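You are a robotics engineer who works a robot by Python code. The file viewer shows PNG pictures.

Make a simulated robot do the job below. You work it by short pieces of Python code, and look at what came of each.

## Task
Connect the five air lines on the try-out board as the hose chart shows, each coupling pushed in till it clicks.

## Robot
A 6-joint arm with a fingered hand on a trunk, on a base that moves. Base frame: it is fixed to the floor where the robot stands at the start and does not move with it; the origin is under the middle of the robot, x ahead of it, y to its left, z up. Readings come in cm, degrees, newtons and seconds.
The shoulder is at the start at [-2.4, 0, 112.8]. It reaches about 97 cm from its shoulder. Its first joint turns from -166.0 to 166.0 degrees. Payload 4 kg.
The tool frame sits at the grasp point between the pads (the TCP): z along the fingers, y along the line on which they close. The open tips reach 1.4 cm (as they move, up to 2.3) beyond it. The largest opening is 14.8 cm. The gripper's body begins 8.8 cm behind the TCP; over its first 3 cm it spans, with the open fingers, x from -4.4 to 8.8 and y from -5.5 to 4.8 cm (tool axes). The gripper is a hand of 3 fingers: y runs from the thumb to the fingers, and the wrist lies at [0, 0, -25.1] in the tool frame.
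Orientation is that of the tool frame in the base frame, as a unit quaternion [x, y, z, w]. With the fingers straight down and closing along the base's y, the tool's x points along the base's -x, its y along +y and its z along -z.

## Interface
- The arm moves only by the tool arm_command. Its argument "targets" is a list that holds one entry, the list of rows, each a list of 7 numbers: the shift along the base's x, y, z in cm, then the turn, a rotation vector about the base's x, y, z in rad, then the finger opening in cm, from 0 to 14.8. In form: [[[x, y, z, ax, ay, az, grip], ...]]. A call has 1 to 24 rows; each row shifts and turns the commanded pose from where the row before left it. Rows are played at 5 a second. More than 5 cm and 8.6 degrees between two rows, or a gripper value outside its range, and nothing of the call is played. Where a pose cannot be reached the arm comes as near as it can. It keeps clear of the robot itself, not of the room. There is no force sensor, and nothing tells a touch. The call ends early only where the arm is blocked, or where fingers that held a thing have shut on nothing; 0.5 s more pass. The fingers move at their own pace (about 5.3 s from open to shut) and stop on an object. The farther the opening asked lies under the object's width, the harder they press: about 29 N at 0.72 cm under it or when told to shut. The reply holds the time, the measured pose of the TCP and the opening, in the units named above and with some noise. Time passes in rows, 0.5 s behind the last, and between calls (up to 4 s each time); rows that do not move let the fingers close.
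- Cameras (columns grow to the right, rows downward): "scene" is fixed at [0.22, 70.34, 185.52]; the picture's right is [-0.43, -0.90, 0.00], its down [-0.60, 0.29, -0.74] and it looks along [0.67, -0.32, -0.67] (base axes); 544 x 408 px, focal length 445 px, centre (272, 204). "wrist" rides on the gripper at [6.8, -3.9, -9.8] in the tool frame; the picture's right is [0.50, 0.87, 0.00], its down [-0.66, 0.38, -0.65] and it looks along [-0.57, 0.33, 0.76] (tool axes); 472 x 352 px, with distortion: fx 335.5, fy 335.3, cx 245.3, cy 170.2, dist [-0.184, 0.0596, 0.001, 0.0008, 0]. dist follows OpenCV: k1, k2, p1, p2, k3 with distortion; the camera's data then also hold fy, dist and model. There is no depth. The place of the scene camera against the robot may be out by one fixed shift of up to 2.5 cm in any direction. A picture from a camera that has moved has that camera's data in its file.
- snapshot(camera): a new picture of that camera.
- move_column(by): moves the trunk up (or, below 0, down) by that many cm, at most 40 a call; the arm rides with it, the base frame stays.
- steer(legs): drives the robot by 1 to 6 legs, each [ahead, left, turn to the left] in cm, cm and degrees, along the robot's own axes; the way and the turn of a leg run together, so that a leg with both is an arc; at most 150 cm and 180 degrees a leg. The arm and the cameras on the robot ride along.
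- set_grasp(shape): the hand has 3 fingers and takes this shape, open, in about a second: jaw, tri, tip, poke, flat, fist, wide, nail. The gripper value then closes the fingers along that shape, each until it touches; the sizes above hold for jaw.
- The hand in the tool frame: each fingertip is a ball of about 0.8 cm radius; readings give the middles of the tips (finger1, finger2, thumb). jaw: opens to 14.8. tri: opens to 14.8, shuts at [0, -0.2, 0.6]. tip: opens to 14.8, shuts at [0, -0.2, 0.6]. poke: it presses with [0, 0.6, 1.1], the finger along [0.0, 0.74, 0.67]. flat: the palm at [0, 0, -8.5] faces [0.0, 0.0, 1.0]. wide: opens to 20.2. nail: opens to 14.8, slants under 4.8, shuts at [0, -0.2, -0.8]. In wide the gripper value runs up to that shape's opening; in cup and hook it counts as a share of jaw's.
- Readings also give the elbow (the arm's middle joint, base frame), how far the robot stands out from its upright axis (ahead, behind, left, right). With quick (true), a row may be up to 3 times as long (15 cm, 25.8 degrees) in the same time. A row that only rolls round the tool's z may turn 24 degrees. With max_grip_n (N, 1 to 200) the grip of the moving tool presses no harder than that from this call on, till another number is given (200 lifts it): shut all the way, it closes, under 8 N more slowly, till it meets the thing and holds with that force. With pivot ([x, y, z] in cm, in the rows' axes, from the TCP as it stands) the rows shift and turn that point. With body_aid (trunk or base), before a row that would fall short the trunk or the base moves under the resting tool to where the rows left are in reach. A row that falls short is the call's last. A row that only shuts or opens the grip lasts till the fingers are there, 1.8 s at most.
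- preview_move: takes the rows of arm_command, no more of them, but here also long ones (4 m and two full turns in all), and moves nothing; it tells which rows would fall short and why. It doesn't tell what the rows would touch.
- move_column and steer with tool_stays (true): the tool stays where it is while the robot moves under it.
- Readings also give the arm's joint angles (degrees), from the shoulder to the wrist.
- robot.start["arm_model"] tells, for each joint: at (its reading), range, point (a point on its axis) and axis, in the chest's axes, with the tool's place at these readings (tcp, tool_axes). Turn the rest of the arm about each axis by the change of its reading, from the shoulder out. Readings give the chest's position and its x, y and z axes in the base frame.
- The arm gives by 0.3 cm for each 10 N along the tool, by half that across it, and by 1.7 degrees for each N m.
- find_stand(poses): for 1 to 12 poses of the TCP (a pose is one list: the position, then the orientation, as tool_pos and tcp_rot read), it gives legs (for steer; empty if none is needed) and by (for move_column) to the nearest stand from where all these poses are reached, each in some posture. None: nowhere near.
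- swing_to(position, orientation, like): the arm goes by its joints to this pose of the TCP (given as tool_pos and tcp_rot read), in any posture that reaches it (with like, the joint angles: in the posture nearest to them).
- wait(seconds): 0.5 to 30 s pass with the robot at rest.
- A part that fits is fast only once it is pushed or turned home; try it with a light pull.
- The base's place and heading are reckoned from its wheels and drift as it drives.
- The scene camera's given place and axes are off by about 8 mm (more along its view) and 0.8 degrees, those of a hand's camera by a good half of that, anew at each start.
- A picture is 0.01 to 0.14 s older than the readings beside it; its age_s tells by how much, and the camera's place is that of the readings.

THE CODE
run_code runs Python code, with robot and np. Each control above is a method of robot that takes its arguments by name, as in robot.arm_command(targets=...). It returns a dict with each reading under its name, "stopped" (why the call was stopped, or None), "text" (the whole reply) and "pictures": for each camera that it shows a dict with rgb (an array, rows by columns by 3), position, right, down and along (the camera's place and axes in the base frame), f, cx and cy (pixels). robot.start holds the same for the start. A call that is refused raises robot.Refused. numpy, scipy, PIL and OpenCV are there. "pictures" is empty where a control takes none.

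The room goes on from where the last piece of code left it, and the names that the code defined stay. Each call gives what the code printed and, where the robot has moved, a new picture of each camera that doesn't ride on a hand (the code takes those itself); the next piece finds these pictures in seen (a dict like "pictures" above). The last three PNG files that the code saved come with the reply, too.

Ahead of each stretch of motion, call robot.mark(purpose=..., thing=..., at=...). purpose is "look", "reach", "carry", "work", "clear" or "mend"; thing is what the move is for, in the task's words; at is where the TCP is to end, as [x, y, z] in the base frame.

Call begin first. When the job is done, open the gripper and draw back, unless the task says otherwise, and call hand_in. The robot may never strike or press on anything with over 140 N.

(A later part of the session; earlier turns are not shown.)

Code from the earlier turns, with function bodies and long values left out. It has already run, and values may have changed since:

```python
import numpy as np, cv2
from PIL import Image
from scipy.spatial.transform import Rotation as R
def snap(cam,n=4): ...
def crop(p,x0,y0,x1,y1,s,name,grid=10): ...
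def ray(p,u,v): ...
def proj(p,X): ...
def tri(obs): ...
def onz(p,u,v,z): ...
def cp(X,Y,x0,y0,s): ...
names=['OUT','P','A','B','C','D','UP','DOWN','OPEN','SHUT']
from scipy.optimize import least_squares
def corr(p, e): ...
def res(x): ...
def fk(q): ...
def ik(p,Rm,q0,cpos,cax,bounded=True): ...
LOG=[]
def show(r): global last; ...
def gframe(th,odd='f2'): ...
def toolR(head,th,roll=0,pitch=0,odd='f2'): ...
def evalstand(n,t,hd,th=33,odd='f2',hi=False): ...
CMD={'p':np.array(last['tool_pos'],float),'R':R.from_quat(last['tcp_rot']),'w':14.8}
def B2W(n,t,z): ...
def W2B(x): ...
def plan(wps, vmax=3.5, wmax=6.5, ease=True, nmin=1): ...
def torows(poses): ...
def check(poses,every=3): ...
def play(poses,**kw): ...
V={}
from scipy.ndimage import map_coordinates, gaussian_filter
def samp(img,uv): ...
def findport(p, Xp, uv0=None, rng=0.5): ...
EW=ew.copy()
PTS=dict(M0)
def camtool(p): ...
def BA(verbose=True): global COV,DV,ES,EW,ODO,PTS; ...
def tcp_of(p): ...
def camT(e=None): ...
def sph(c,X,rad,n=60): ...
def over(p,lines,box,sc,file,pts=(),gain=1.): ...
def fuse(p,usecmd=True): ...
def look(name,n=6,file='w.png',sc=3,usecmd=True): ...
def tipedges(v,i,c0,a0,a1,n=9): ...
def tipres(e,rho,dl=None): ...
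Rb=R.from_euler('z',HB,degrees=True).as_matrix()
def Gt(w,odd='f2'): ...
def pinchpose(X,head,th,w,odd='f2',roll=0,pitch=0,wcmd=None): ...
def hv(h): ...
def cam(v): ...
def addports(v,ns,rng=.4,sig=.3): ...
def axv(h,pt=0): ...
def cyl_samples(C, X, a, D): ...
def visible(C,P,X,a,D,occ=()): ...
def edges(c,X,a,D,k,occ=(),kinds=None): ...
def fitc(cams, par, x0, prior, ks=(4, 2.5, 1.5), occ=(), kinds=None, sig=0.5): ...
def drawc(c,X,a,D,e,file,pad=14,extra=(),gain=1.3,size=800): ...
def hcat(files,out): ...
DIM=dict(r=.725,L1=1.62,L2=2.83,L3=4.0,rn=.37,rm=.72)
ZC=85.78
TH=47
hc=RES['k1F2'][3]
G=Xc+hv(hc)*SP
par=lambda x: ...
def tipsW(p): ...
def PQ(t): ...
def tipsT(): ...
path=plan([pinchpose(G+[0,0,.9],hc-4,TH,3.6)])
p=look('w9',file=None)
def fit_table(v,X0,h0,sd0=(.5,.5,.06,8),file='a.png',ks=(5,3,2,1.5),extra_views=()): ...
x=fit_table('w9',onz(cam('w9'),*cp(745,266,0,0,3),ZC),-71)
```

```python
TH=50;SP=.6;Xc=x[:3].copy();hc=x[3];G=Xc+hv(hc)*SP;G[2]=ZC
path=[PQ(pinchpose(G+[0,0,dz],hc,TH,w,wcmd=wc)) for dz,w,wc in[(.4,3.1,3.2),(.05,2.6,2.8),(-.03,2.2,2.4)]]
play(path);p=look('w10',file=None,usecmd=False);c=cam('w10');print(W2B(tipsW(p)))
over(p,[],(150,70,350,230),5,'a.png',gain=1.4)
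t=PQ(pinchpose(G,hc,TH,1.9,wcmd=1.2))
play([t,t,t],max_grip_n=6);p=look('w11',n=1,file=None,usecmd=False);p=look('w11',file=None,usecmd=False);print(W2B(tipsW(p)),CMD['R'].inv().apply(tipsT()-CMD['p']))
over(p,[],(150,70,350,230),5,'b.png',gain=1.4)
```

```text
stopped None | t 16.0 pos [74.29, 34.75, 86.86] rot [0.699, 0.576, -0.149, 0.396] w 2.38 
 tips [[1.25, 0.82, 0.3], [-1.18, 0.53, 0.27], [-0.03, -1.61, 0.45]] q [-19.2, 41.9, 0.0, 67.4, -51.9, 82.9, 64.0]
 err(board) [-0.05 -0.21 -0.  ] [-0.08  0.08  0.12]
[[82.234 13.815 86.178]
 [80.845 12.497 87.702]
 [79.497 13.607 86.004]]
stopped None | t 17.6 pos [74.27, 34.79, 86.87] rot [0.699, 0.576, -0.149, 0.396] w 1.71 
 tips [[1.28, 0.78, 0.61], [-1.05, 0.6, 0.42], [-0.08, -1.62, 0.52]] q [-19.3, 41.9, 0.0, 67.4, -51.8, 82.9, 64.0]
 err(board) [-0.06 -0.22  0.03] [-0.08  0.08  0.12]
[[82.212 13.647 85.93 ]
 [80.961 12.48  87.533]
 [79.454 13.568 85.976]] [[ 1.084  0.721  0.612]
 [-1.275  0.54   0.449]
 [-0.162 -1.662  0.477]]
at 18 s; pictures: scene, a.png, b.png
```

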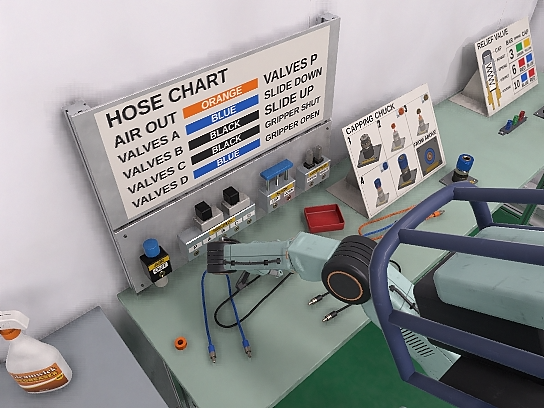

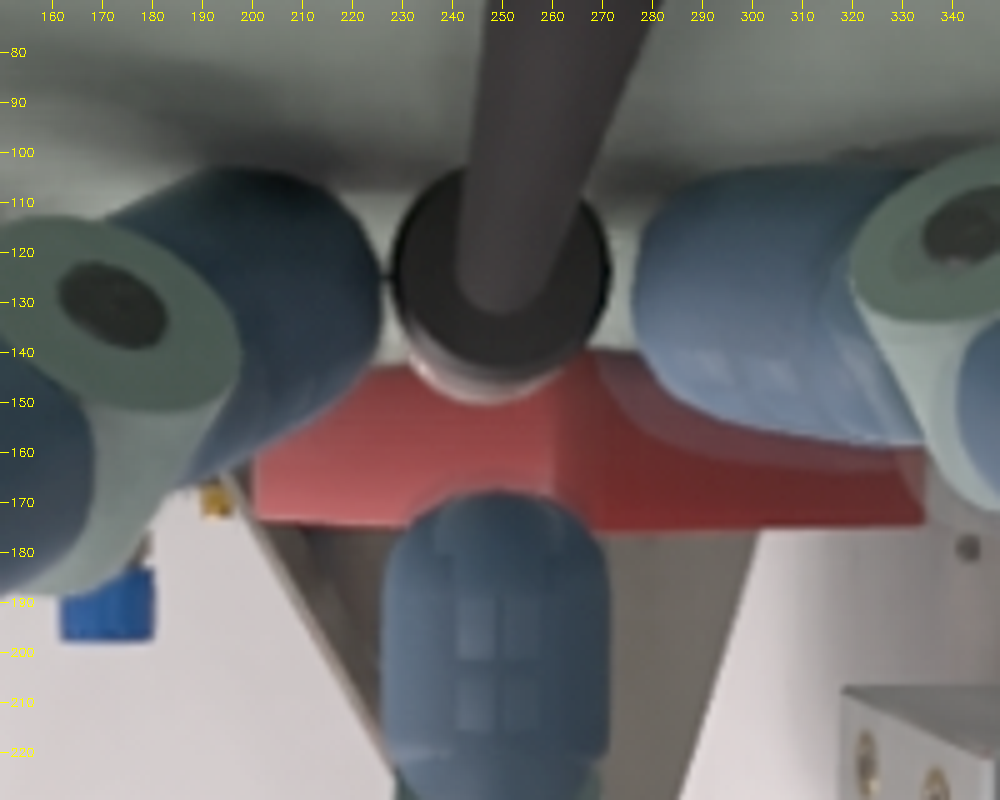

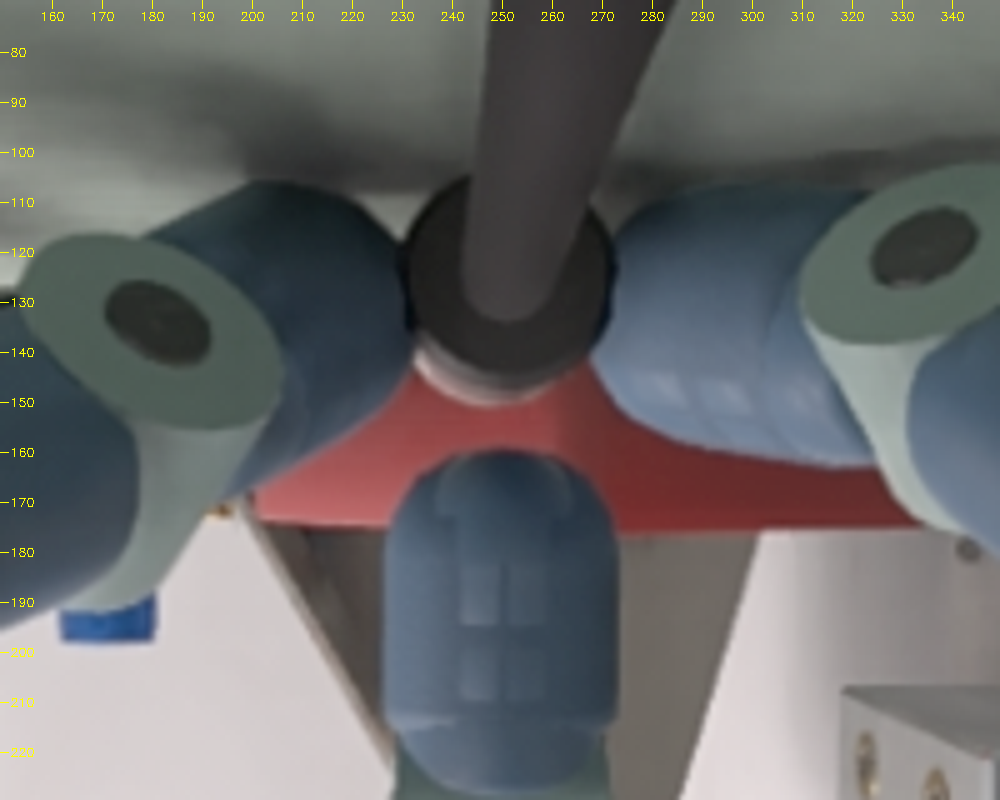

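```python
robot.mark(purpose='carry',thing='black air line, coupling for VALVES B',at=[float(v) for v in PTS['B']-Rb[:,0]*2+[0,0,1]])
def rel(steps,w=None):
    p=CMD['p'].copy();out=[]
    for d_ in steps: p=p+np.array(d_,float);out.append((p,CMD['R'],CMD['w'] if w is None else w))
    return out
def look(name,n=5,file=None,sc=3,usecmd=True):
    robot.snapshot(camera='wrist');robot.snapshot(camera='wrist')
    p=snap('wrist',n);p['read']=LOG[-1];p['cmd']=dict(CMD);fuse(p,usecmd);V[name]=p
    if file: over(p,[],(0,0,472,352),sc,file,gain=1.3)
    return p
play(rel([[0,0,.3],[0,0,.6],[0,0,.6]]),max_grip_n=10);p=look('w12');print(CMD['R'].inv().apply(tipsT()-CMD['p']))
over(p,[],(150,70,350,230),5,'b.png',gain=1.4)
```

```text
stopped None | t 18.6 pos [74.15, 34.89, 88.41] rot [0.698, 0.577, -0.149, 0.396] w 1.59 
 tips [[1.18, 0.78, 0.47], [-0.78, 0.48, 0.29], [0.06, -1.52, 0.47]] q [-19.4, 40.7, 0.0, 67.1, -51.6, 83.9, 62.8]
 err(board) [-0.14 -0.09  0.07] [-0.09  0.15  0.27]
[[ 1.017  0.76   0.548]
 [-0.935  0.456  0.36 ]
 [-0.132 -1.57   0.502]]
at 19 s; pictures: scene, b.png
```

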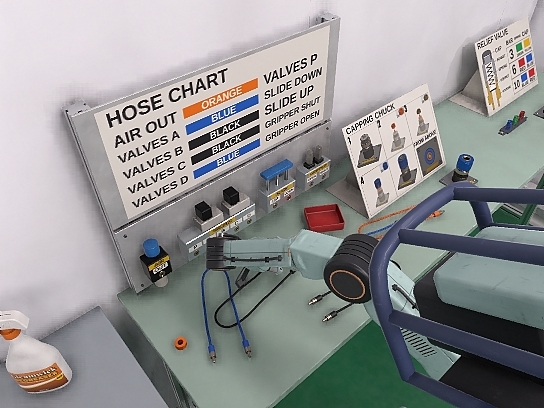

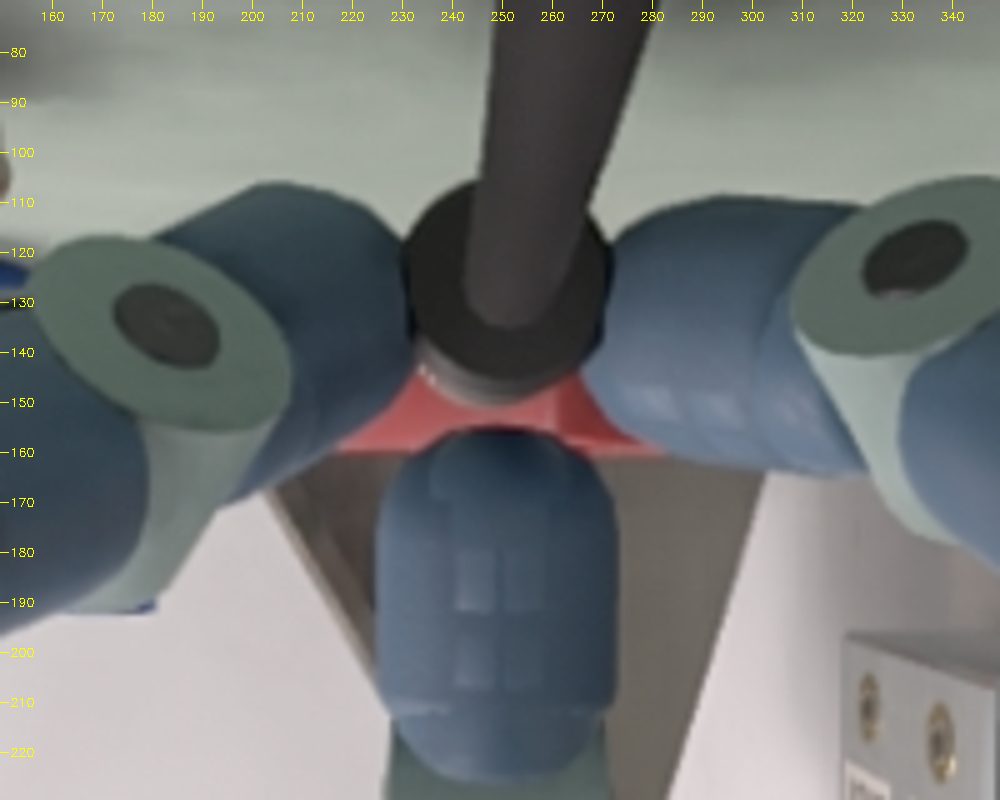

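```python
HB=15.48;Rb=R.from_euler('z',HB,degrees=True).as_matrix()
print({n:W2B(PTS[n]).round(2) for n in names})
def fit_hand(v,odd,th,x0=None,file='a.png',sd0=(.15,.2,.2,4,4),ks=(4,2.5,1.5,1.5),tips=None):
    # pose of the held coupling in the grasp frame: rear centre (axis,left,up), yaw, pitch
    p=V[v];c=camT();c['rgb']=p['rgb'];F=gframe(th,odd);tp=np.array(p['read']['fingertips']) if tips is None else tips
    par=lambda x:(F@x[:3],F@axv(x[3],x[4]),DIM)
    if x0 is None: x0=np.r_[Gt(1.6,odd)@F+[-SP-.1,0,-.1],0,0]
    x,sd,ee,rms=fitc([c],par,x0,lambda x:(x-x0)/sd0,ks=ks,occ=[(t,.78) for t in tp])
    print('in hand',x,'sd',sd,'rms',round(rms,2),'n',ee[0][0].sum(),'\n tips',(tp@F-x[:3]).round(2).tolist(),'nose',x[:3]+4*axv(x[3],x[4]));drawc(c,*par(x),ee[0],file,size=700,pad=22,gain=1.7);return x
xh=fit_hand('w12','f2',TH)
def portpose(port,xh,gap,odd,th,roll=0,dt=0,dz=0,w=None):
    # TCP pose that puts the coupling on the port's axis with the nose tip 'gap' before the face
    F=gframe(th,odd);Fc=F@R.from_euler('ZY',[xh[3],-xh[4]],degrees=True).as_matrix()
    Rm=R.from_euler('ZYX',[HB,0,roll],degrees=True).as_matrix()@Fc.T
    rear=PTS[port]+Rb@[-gap-DIM['L3'],dt,dz];return (rear-Rm@F@xh[:3],Rm,CMD['w'] if w is None else w)
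path=plan([pinchpose(B2W(81,14.5,91.5),-52,TH,1.6,wcmd=1.2),pinchpose(B2W(83,20,96),-10,TH,1.6,wcmd=1.2),portpose('B',xh,2.2,'f2',TH,dz=2.2)],vmax=2.5,wmax=6);check(path,2)
```

```text
{'OUT': array([92.19, 43.78, 94.19]), 'P': array([92.17, 33.29, 94.19]), 'A': array([92.16, 28.79, 94.19]), 'B': array([92.16, 24.3 , 94.19]), 'C': array([92.16, 19.8 , 94.19]), 'D': array([92.16, 15.3 , 94.18]), 'UP': array([92.14,  5.5 , 94.19]), 'DOWN': array([92.15,  0.1 , 94.19]), 'OPEN': array([92.15, -9.51, 94.18]), 'SHUT': array([ 92.16, -14.93,  94.19])}
in hand [-0.671  0.043 -1.069 -0.987 -1.135] sd [0.074 0.007 0.008 0.417 0.265] rms 0.57 n 38 
 tips [[0.63, 1.22, 0.28], [1.48, -0.02, 1.58], [0.51, -1.33, 0.14]] nose [ 3.327 -0.026 -1.148]
1 tcp [80.9 14.1 90.5] cam [78.3 26.3 90.8] wr [ 76.9  32.9 106.6] q [-20.  35.  75. -55.  78.  60.] e 0.0 dq 5
3 tcp [81.  14.5 92.7] cam [76. 26. 93.] wr [ 73.3  32.1 108.8] q [-21.  28.  84. -60.  69.  56.] e 0.0 dq 5
5 tcp [81.3 15.6 94.4] cam [74.1 25.8 94.7] wr [ 70.2  31.2 110.5] q [-21.  22.  91. -65.  61.  52.] e 0.0 dq 4
7 tcp [81.9 17.2 95.8] cam [72.7 25.8 96.1] wr [ 67.8  30.3 111.9] q [-22.  18.  96. -69.  52.  47.] e 0.0 dq 4
9 tcp [82.6 19.1 96.8] cam [71.9 25.6 97. ] wr [ 66.2  29.1 112.9] q [-21.  15. 100. -72.  43.  42.] e 0.0 dq 5
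11 tcp [83.6 20.9 97.2] cam [71.8 25.1 97.4] wr [ 65.4  27.3 113.2] q [-19.  13. 103. -76.  32.  37.] e 0.0 dq 5
13 tcp [85.2 22.8 97.4] cam [72.8 24.5 97.5] wr [ 65.9  25.4 113.3] q [-17.  12. 103. -78.  21.  30.] e 0.0 dq 6
15 tcp [86.6 24.3 97.5] cam [74.1 24.1 97.5] wr [ 67.1  23.9 113.2] q [-14.  13. 101. -75.  13.  20.] e 0.0 dq 4
at 19 s; pictures: a.png
```

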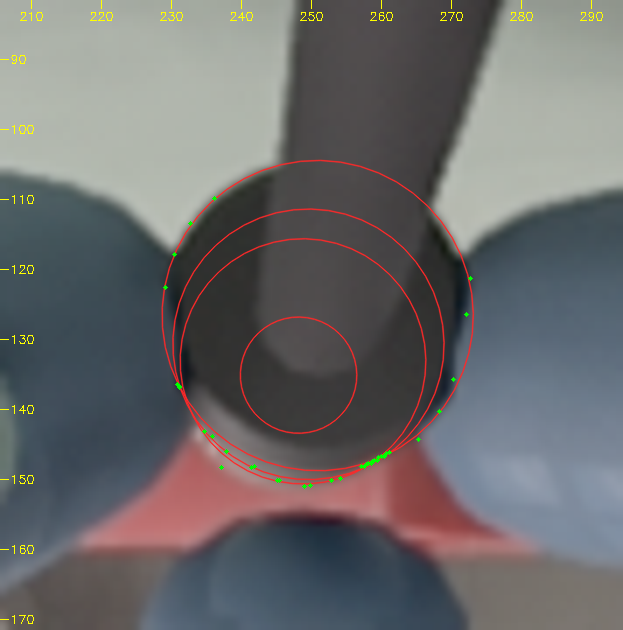

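```python
play(path);p=look('w13',file='w.png');over(p,[],(205,90,295,175),10,'b.png',gain=1.7)
```

```text
stopped None | t 22.4 pos [76.99, 46.46, 97.56] rot [0.105, 0.895, 0.174, 0.398] w 1.74 
 tips [[1.33, 0.88, 0.47], [-0.78, 0.48, 0.29], [0.06, -1.52, 0.47]] q [-14.3, 12.8, 0.0, 101.7, -76.4, 12.1, 22.0]
 err(board) [-0.01 -0.04  0.09] [ 0.27 -0.33  0.27]
at 23 s; pictures: scene, w.png, b.png
```

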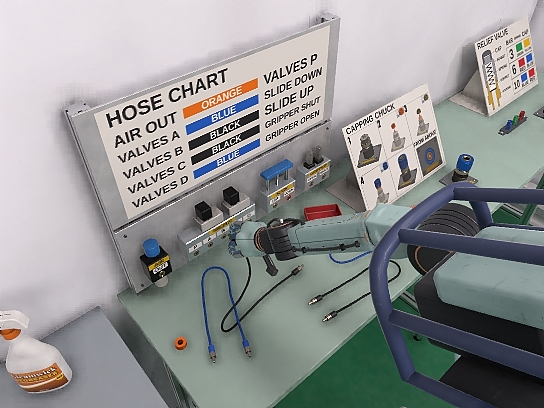

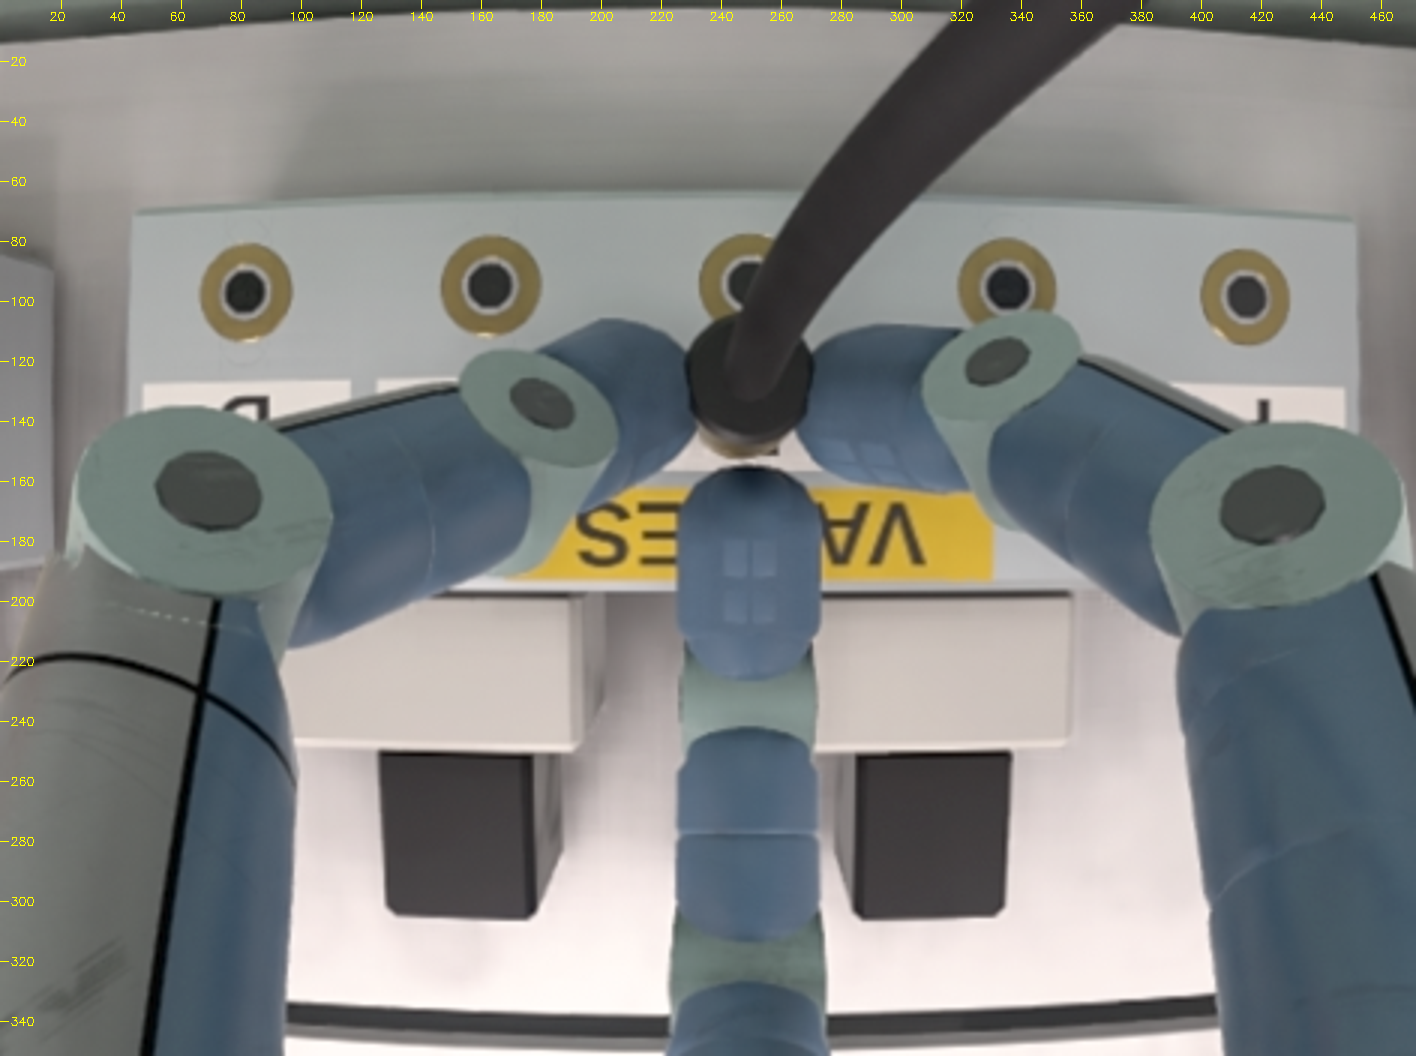

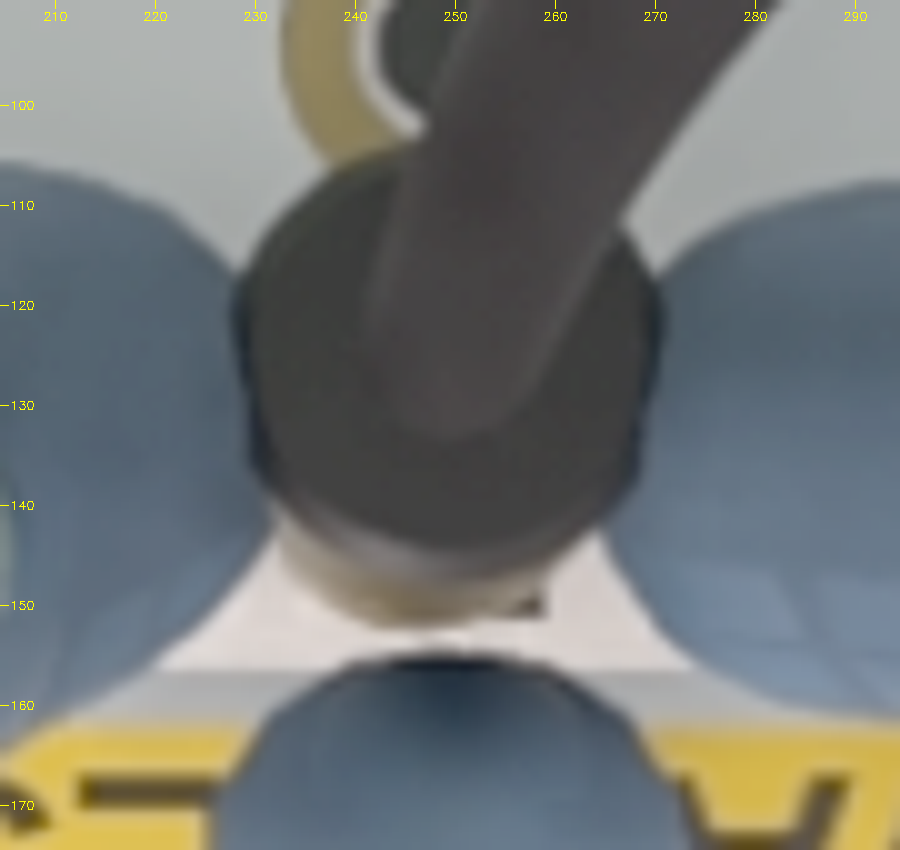

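```python
addports('w13',['P','A','C','D']);BA(True)
def circfit(v,odd,th,pts,x0,sd0=(.15,.3,.3,6,6),file='a.png'):
    # pts: {s: [(u,v),...]} points on the body's circles at station s
    c=camT();c['rgb']=V[v]['rgb'];F=gframe(th,odd)
    def f(x):
        X=F@x[:3];a=F@axv(x[3],x[4]);r=[]
        for (s_,rad),uu in pts.items():
            for u in uu:
                o_,d_=ray(c,*u);C=X+s_*a;Y=o_+d_*((C-o_)@a)/(d_@a);r.append((np.linalg.norm(Y-C)-rad)/.02)
        return np.r_[r,(x-x0)/sd0]
    o=least_squares(f,x0);x=o.x;print('in hand',x,'nose',x[:3]+4*axv(x[3],x[4]),'res',o.fun.round(1))
    drawc(c,F@x[:3],F@axv(x[3],x[4]),DIM,None,file,size=700,pad=22,gain=1.7);return x
DIM.update(r=.71,rm=.70)
z=lambda L:[cp(*u,205,90,10) for u in L]
xh=circfit('w13','f2',TH,{(0,.71):z([(400,147),(335,170),(280,215),(243,268),(229,340),(250,460),(630,222),(657,275),(665,335),(640,480),(595,530),(530,570),(450,580)]),
 (2.83,.70):z([(281,540),(310,582),(360,617),(425,629),(490,617)])},xh)
xa=fit_hand('w13','f2',TH,xh,'b.png',ks=(1.5,1.5))
```

```text
P [1.8 0.5] 0.11 | A [2.2 0.2] 0.37 | C [2.9 0.1] 0.11 | D [ 3.1 -0. ] 0.1 | 
s0 0.2; w0 0.19; w1 0.09; w13 0.04; w2 0.1; w3 0.11; w4 0.08; w5 0.09; w6 0.07; w9 0.09; 
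cost 28.059826079878093 258 EW [-0.134 -0.091  0.899] [-0.054 -0.04  -0.285] sd [0.03  0.029 0.037] [0.065 0.082 0.064] odo [-0.07  -0.186 -0.007]
board heading 15.553242816735661
OUT [92.142 43.905 94.181] [0.08 0.07 0.05]
P [92.138 33.404 94.177] [0.06 0.06 0.04]
A [92.141 28.897 94.176] [0.07 0.05 0.04]
B [92.141 24.411 94.177] [0.06 0.05 0.04]
C [92.15  19.909 94.179] [0.06 0.05 0.04]
D [92.167 15.409 94.174] [0.06 0.05 0.04]
UP [92.148  5.604 94.184] [0.06 0.05 0.04]
DOWN [92.169  0.205 94.181] [0.06 0.06 0.04]
OPEN [92.192 -9.402 94.172] [0.07 0.08 0.04]
SHUT [ 92.218 -14.824  94.178] [0.08 0.09 0.04]
in hand [-0.932 -0.008 -1.079 -0.957  1.154] nose [ 3.067 -0.075 -0.999] res [-0.2  0.2  0.3  0.7 -0.   0.3  1.   0.4 -0.8  0.5  0.3  0.6 -0.1 -0.5  0.2  0.5  0.  -0.3 -1.7 -0.2 -0.   0.   0.4]
in hand [-0.948 -0.008 -1.078 -1.726  1.331] sd [0.07  0.009 0.014 0.309 0.354] rms 0.68 n 36 
 tips [[0.85, 1.44, 0.23], [1.76, 0.03, 1.59], [0.79, -1.28, 0.15]] nose [ 3.049 -0.128 -0.985]
at 23 s; pictures: a.png, b.png
```

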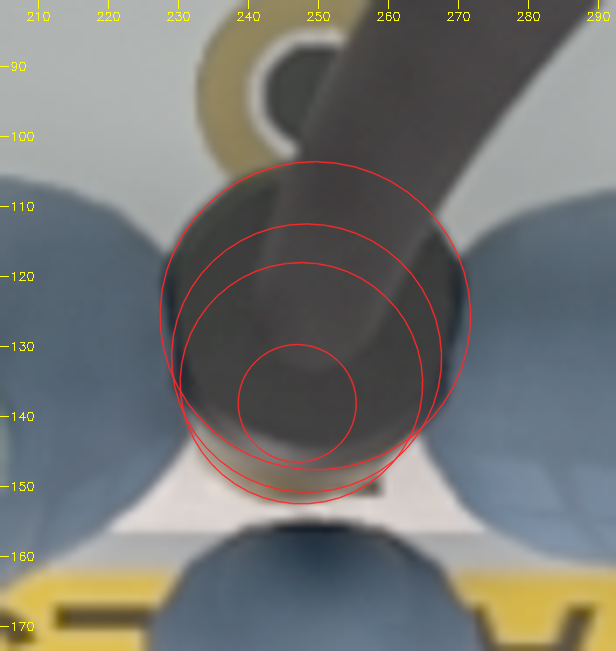

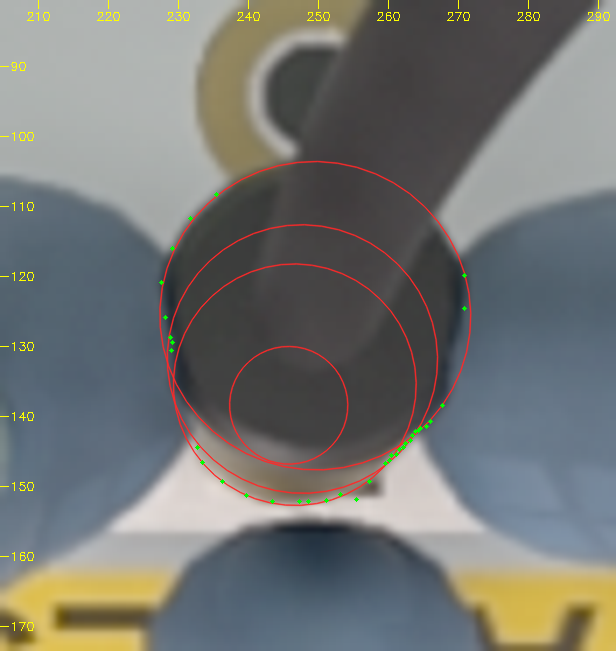

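```python
from scipy.ndimage import binary_erosion,binary_closing,binary_opening,binary_dilation
HB=15.55;Rb=R.from_euler('z',HB,degrees=True).as_matrix()
xh=(xh+xa)/2
def facemask(p):
    im=gaussian_filter(p['rgb'].astype(float),(.7,.7,0));thr=.62*np.percentile(im[...,0],75)
    occ=binary_opening(im[...,0]<thr,np.ones((9,9)));return ~binary_dilation(occ,iterations=4)
BLK={'air':(['OUT'],2.1),'val':(['P','A','B','C','D'],2.0),'sl':(['UP','DOWN'],2.4),'gr':(['OPEN','SHUT'],2.4)}
def register(v,ref,port,file=None):
    # shift (board axes) of the face as seen in v against where the fused pose expects it
    ns,mg=[b for b in BLK.values() if port in b[0]][0];ts=[W2B(PTS[n])[1] for n in ns];pb=W2B(PTS[port])
    T,Z=np.meshgrid(np.arange(max(ts)+mg+.8,min(ts)-mg-.8,-.05),np.arange(5.2,-2.2,-.05)+pb[2]);Xs=np.stack([np.full(T.size,pb[0]),T.ravel(),Z.ravel()],1)@Rb.T
    cr,cc=cam(ref),corr(V[v],EW)
    def rect(c,X,mk):
        u=proj(c,X).reshape(*T.shape,2).astype(np.float32)
        return cv2.remap(c['rgb'].astype(np.float32),u[...,0],u[...,1],cv2.INTER_LINEAR),cv2.remap(mk.astype(np.float32),u[...,0],u[...,1],cv2.INTER_LINEAR)>.99
    mr,mc=facemask(cr),facemask(cc);A,ma=rect(cr,Xs,mr)
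    def feat(I,m):
        L=np.log(I+25);m=m.astype(np.float32)[...,None]
        nb=lambda s_: cv2.GaussianBlur(L*m,(0,0),s_)/(cv2.GaussianBlur(m,(0,0),s_)[...,None]+1e-4)
        return nb(1.3)-nb(6)
    sh=np.zeros(3)
    for it in range(3):
        Bm,mb=rect(cc,Xs+Rb@sh,mc);m=binary_erosion(ma&mb,iterations=2);fa=feat(A,m)[m]
        def f(s_): return np.r_[(feat(rect(cc,Xs+Rb@(s_-10),mc)[0],m)[m]-fa).ravel(),(s_[0]-10)*1.]
        o=least_squares(f,sh+10,diff_step=2e-3,loss='soft_l1',f_scale=.05,max_nfev=12);sh=o.x-10
    Bm=rect(cc,Xs+Rb@sh,mc)[0];cc_=np.corrcoef(feat(Bm,m)[m].ravel(),fa.ravel())[0,1]
    if file: Image.fromarray(np.vstack([A*(.4+.6*m[...,None]),Bm*(.4+.6*m[...,None])]).astype(np.uint8)).resize((T.shape[1]*2,T.shape[0]*4)).save(file)
    print('face shift',sh,'corr',round(cc_,2),'n',m.sum());return sh
def nose_err(v,port,xh,odd,th,sh=np.zeros(3)):
    p=V[v];F=gframe(th,odd);a=p['Q'].apply(F@axv(xh[3],xh[4]));N=p['P']+p['Q'].apply(F@xh[:3])+a*DIM['L3'];ab=W2B(a)
    e=W2B(N-PTS[port])-sh;print('nose - port (n,t,z)',e,'yaw,pitch',np.degrees([np.arctan2(ab[1],ab[0]),np.arcsin(ab[2])]).round(1));return e
path=plan([portpose('B',xh,1.3,'f2',TH,dz=.4),portpose('B',xh,.45,'f2',TH)],vmax=1.);check(path,2)
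play(path);p=look('w14',file='w.png')
sh=register('w14','w13','B','c.png');xa=fit_hand('w14','f2',TH,xh,'b.png',ks=(1.5,1.5));e=nose_err('w14','B',xh,'f2',TH,sh);nose_err('w14','B',xa,'f2',TH,sh)
```

```text
1 tcp [87.2 24.3 96.3] cam [74.6 24.1 96.7] wr [ 68.   23.9 112.5] q [-14.  15. 100. -70.  12.  15.] e 0.0 dq 4
3 tcp [88.3 24.3 95.4] cam [75.8 24.1 95.9] wr [ 69.4  23.9 111.9] q [-14.  17.  97. -62.  12.   7.] e 0.0 dq 2
4 tcp [88.7 24.3 95.2] cam [76.2 24.1 95.8] wr [ 69.8  23.9 111.8] q [-14.  18.  96. -61.  12.   6.] e 0.0 dq 1
stopped None | t 24.1 pos [78.92, 47.05, 95.36] rot [0.102, 0.904, 0.165, 0.381] w 1.73 
 tips [[1.33, 0.88, 0.47], [-0.78, 0.48, 0.29], [0.06, -1.52, 0.47]] q [-13.5, 17.4, 0.0, 96.6, -62.1, 12.1, 7.3]
 err(board) [-0.04 -0.16  0.13] [-0.13 -0.31  0.18]
face shift [0.027 0.04  0.043] corr 0.83 n 16487
in hand [-0.999 -0.032 -1.018 -0.74   0.438] sd [0.083 0.011 0.02  0.324 0.458] rms 0.7 n 32 
 tips [[0.9, 1.46, 0.17], [1.81, 0.06, 1.53], [0.84, -1.25, 0.09]] nose [ 3.    -0.084 -0.988]
nose - port (n,t,z) [-0.484 -0.101  0.025] yaw,pitch [0.1 0.3]
nose - port (n,t,z) [-0.542 -0.085  0.03 ] yaw,pitch [ 0.7 -0.5]
at 24 s; pictures: scene, w.png, c.png, b.png
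```

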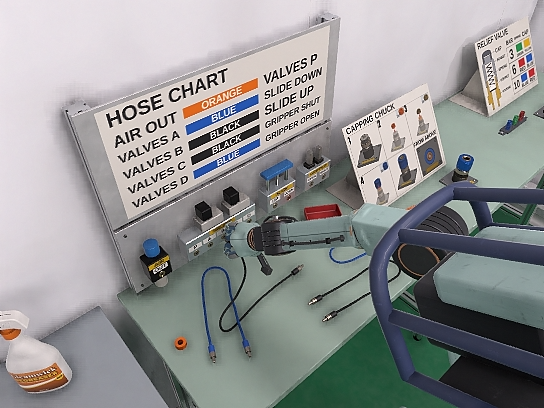

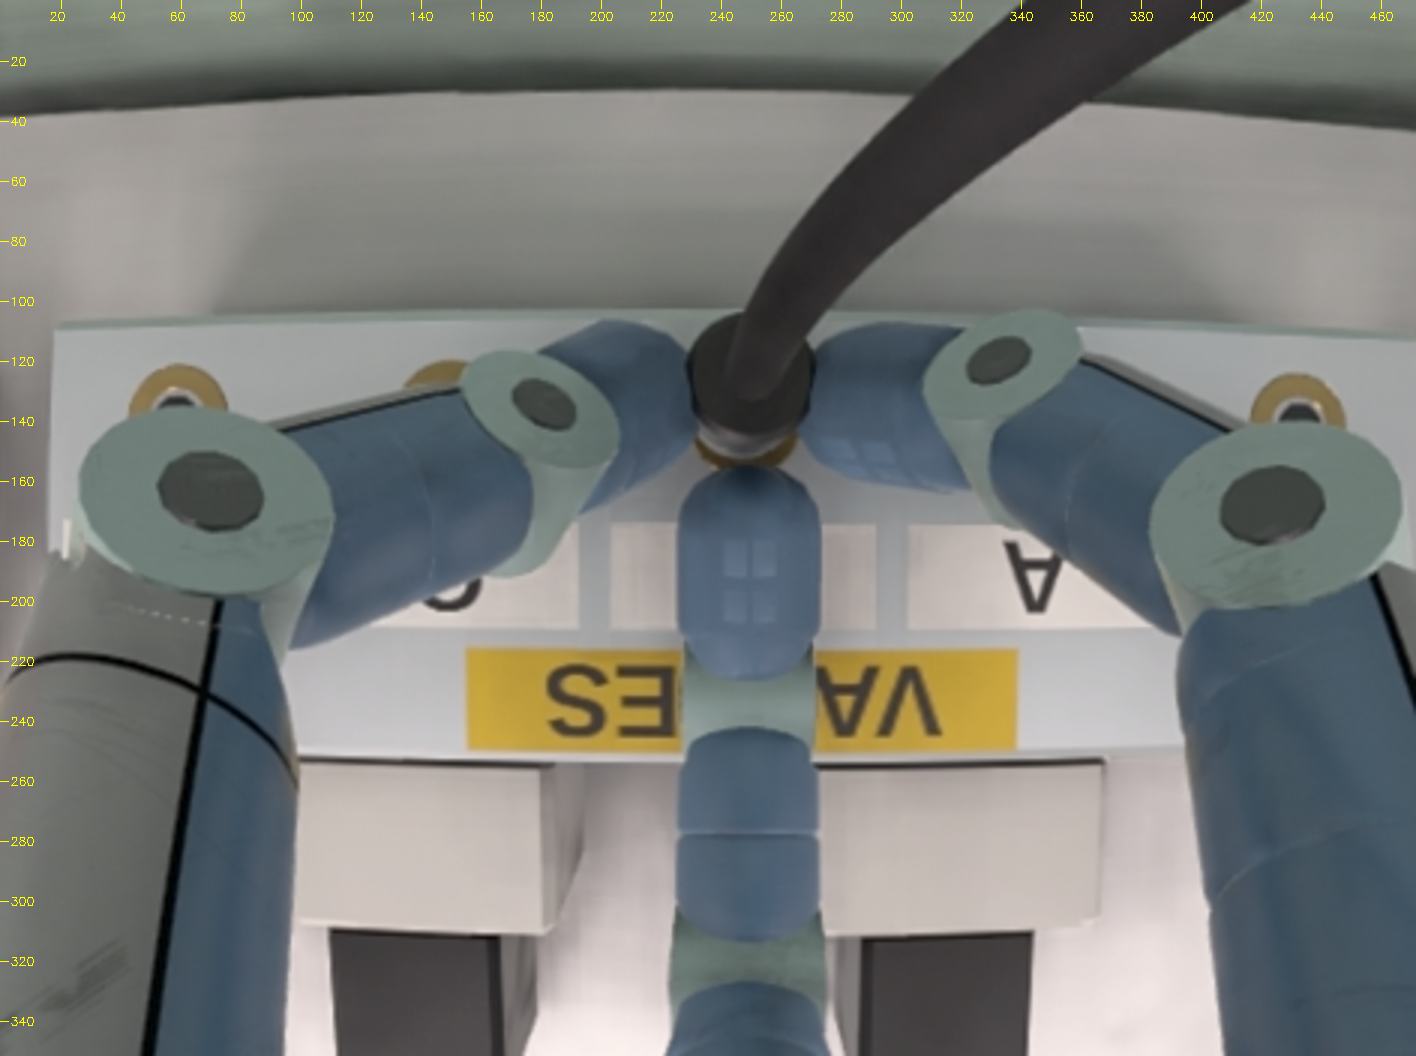

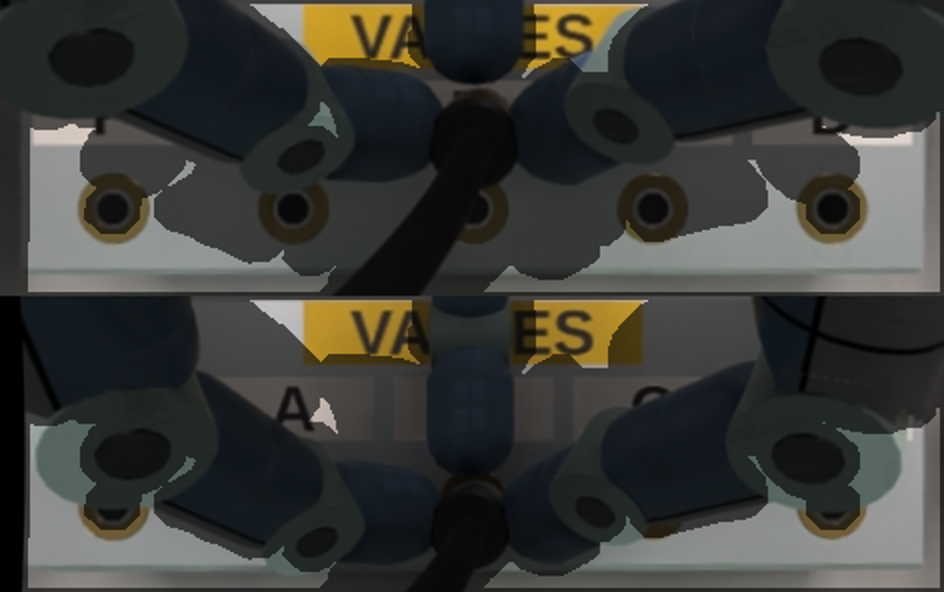

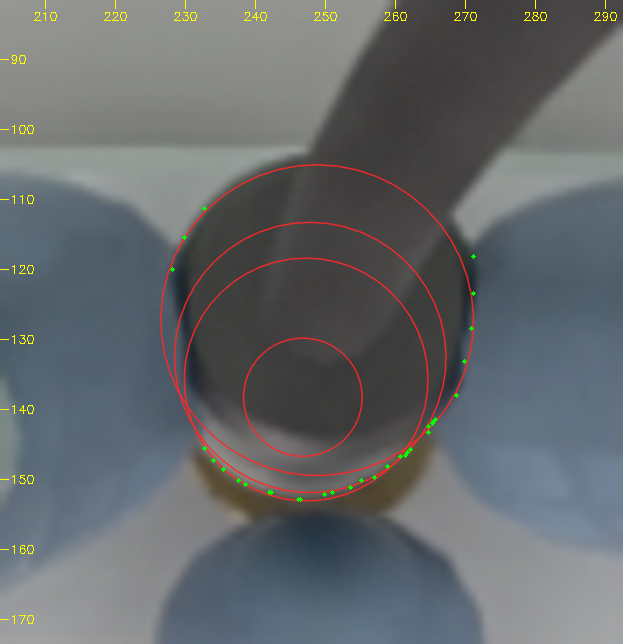

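```python
robot.mark(purpose='work',thing='black air line, coupling into VALVES B',at=[float(v) for v in CMD['p']+Rb[:,0]*2])
def relB(steps,w=None): return rel([Rb@np.array(s_,float) for s_ in steps],w)
play(relB([[.35,.08,-.02],[.35,0,0],[.3,0,0],[.3,0,0]]));p=look('w15')
sh=register('w15','w14','B');xa=fit_hand('w15','f2',TH,xh,'b.png',ks=(2,1.5));e=nose_err('w15','B',xh,'f2',TH,sh)
def strip(vs,box=(160,90,345,230),sc=4,file='a.png',gain=1.5):
    for i,v in enumerate(vs): over(V[v],[],box,sc,f't{i}.bmp',gain=gain)
    hcat([f't{i}.bmp' for i in range(len(vs))],file)
strip(['w14','w15'])
```

```text
stopped None | t 25.3 pos [79.87, 47.45, 95.29] rot [0.103, 0.904, 0.165, 0.381] w 1.46 
 tips [[1.12, 0.76, 0.56], [-0.16, 0.23, -0.01], [0.0, -1.25, 0.44]] q [-13.4, 18.9, 0.0, 94.0, -57.2, 12.6, 2.2]
 err(board) [-0.32 -0.11  0.08] [-0.09 -0.3   0.08]
face shift [ 0.126  0.005 -0.09 ] corr 0.92 n 22559
in hand [-0.945  0.034 -1.07  -1.434  1.35 ] sd [0.137 0.012 0.08  3.523 3.966] rms 0.53 n 4 
 tips [[0.99, 1.18, 0.26], [1.1, 0.09, 1.27], [0.88, -1.12, 0.31]] nose [ 3.053 -0.066 -0.976]
nose - port (n,t,z) [0.576 0.046 0.1  ] yaw,pitch [0.1 0.3]
at 25 s; pictures: scene, b.png, a.png
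```

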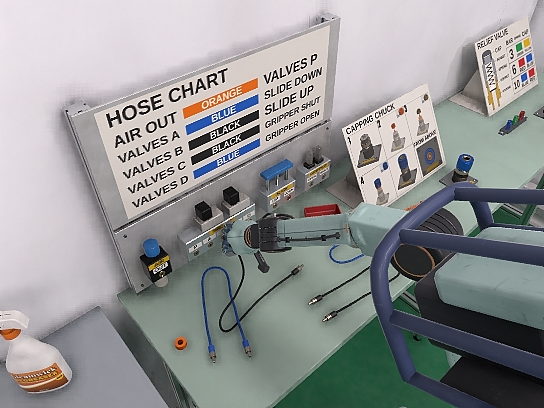

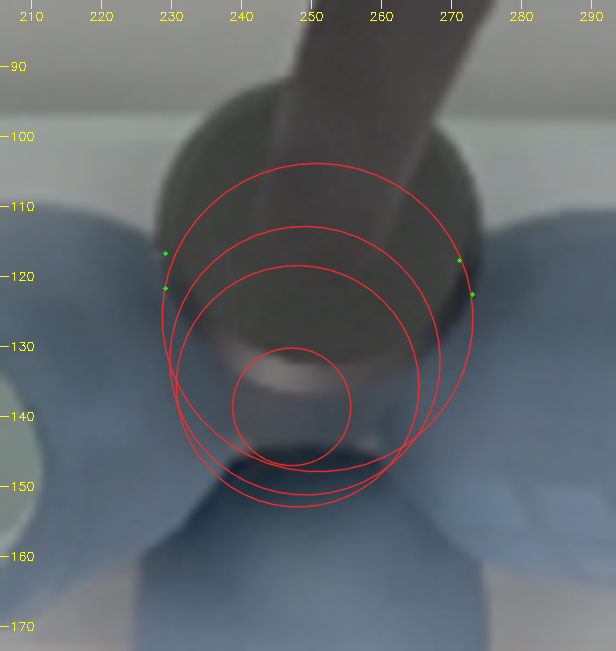

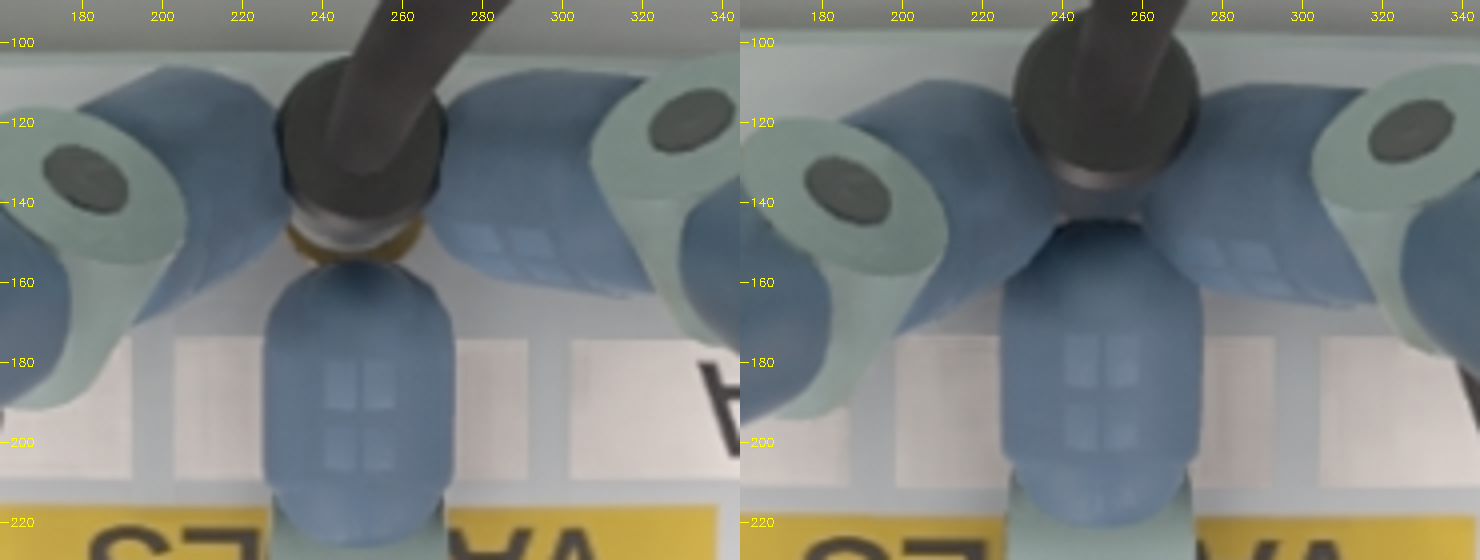

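```python
z=lambda L:[cp(*u,205,81,7) for u in L]
x2=circfit('w15','f2',TH,{(0,.71):z([(285,76),(235,95),(195,128),(167,178),(155,235),(440,128),(470,178),(484,232),(480,280),(320,394),(270,386),(370,386)])},xh,sd0=(1,1,1,6,6),file='b.png')
p=V['w15'];F=gframe(TH);print('rear',W2B(p['P']+p['Q'].apply(F@x2[:3])-PTS['B'])-sh)
print('tips',W2B(tipsT()-PTS['B']))
over(p,[],(0,0,472,352),3,'w.png',gain=1.3)
over(V['w13'],[],(60,70,190,120),8,'t0.bmp');over(V['w9'],[],(355,230,425,290),8,'t1.bmp');hcat(['t0.bmp','t1.bmp'],'a.png')
```

```text
in hand [-1.493  0.006 -1.371 -2.669  3.135] nose [ 2.496 -0.18  -1.152] res [ 0.1  0.1  0.1 -0.2  0.3 -0.2 -0.5  0.2  0.7 -0.1 -0.  -0.2 -0.6  0.  -0.3 -0.2  0.3]
rear [-3.982  0.043 -0.2  ]
tips [[-2.36   1.157  0.323]
 [-2.173 -0.037  1.223]
 [-2.372 -1.123  0.323]]
at 25 s; pictures: scene, b.png, w.png, a.png
```

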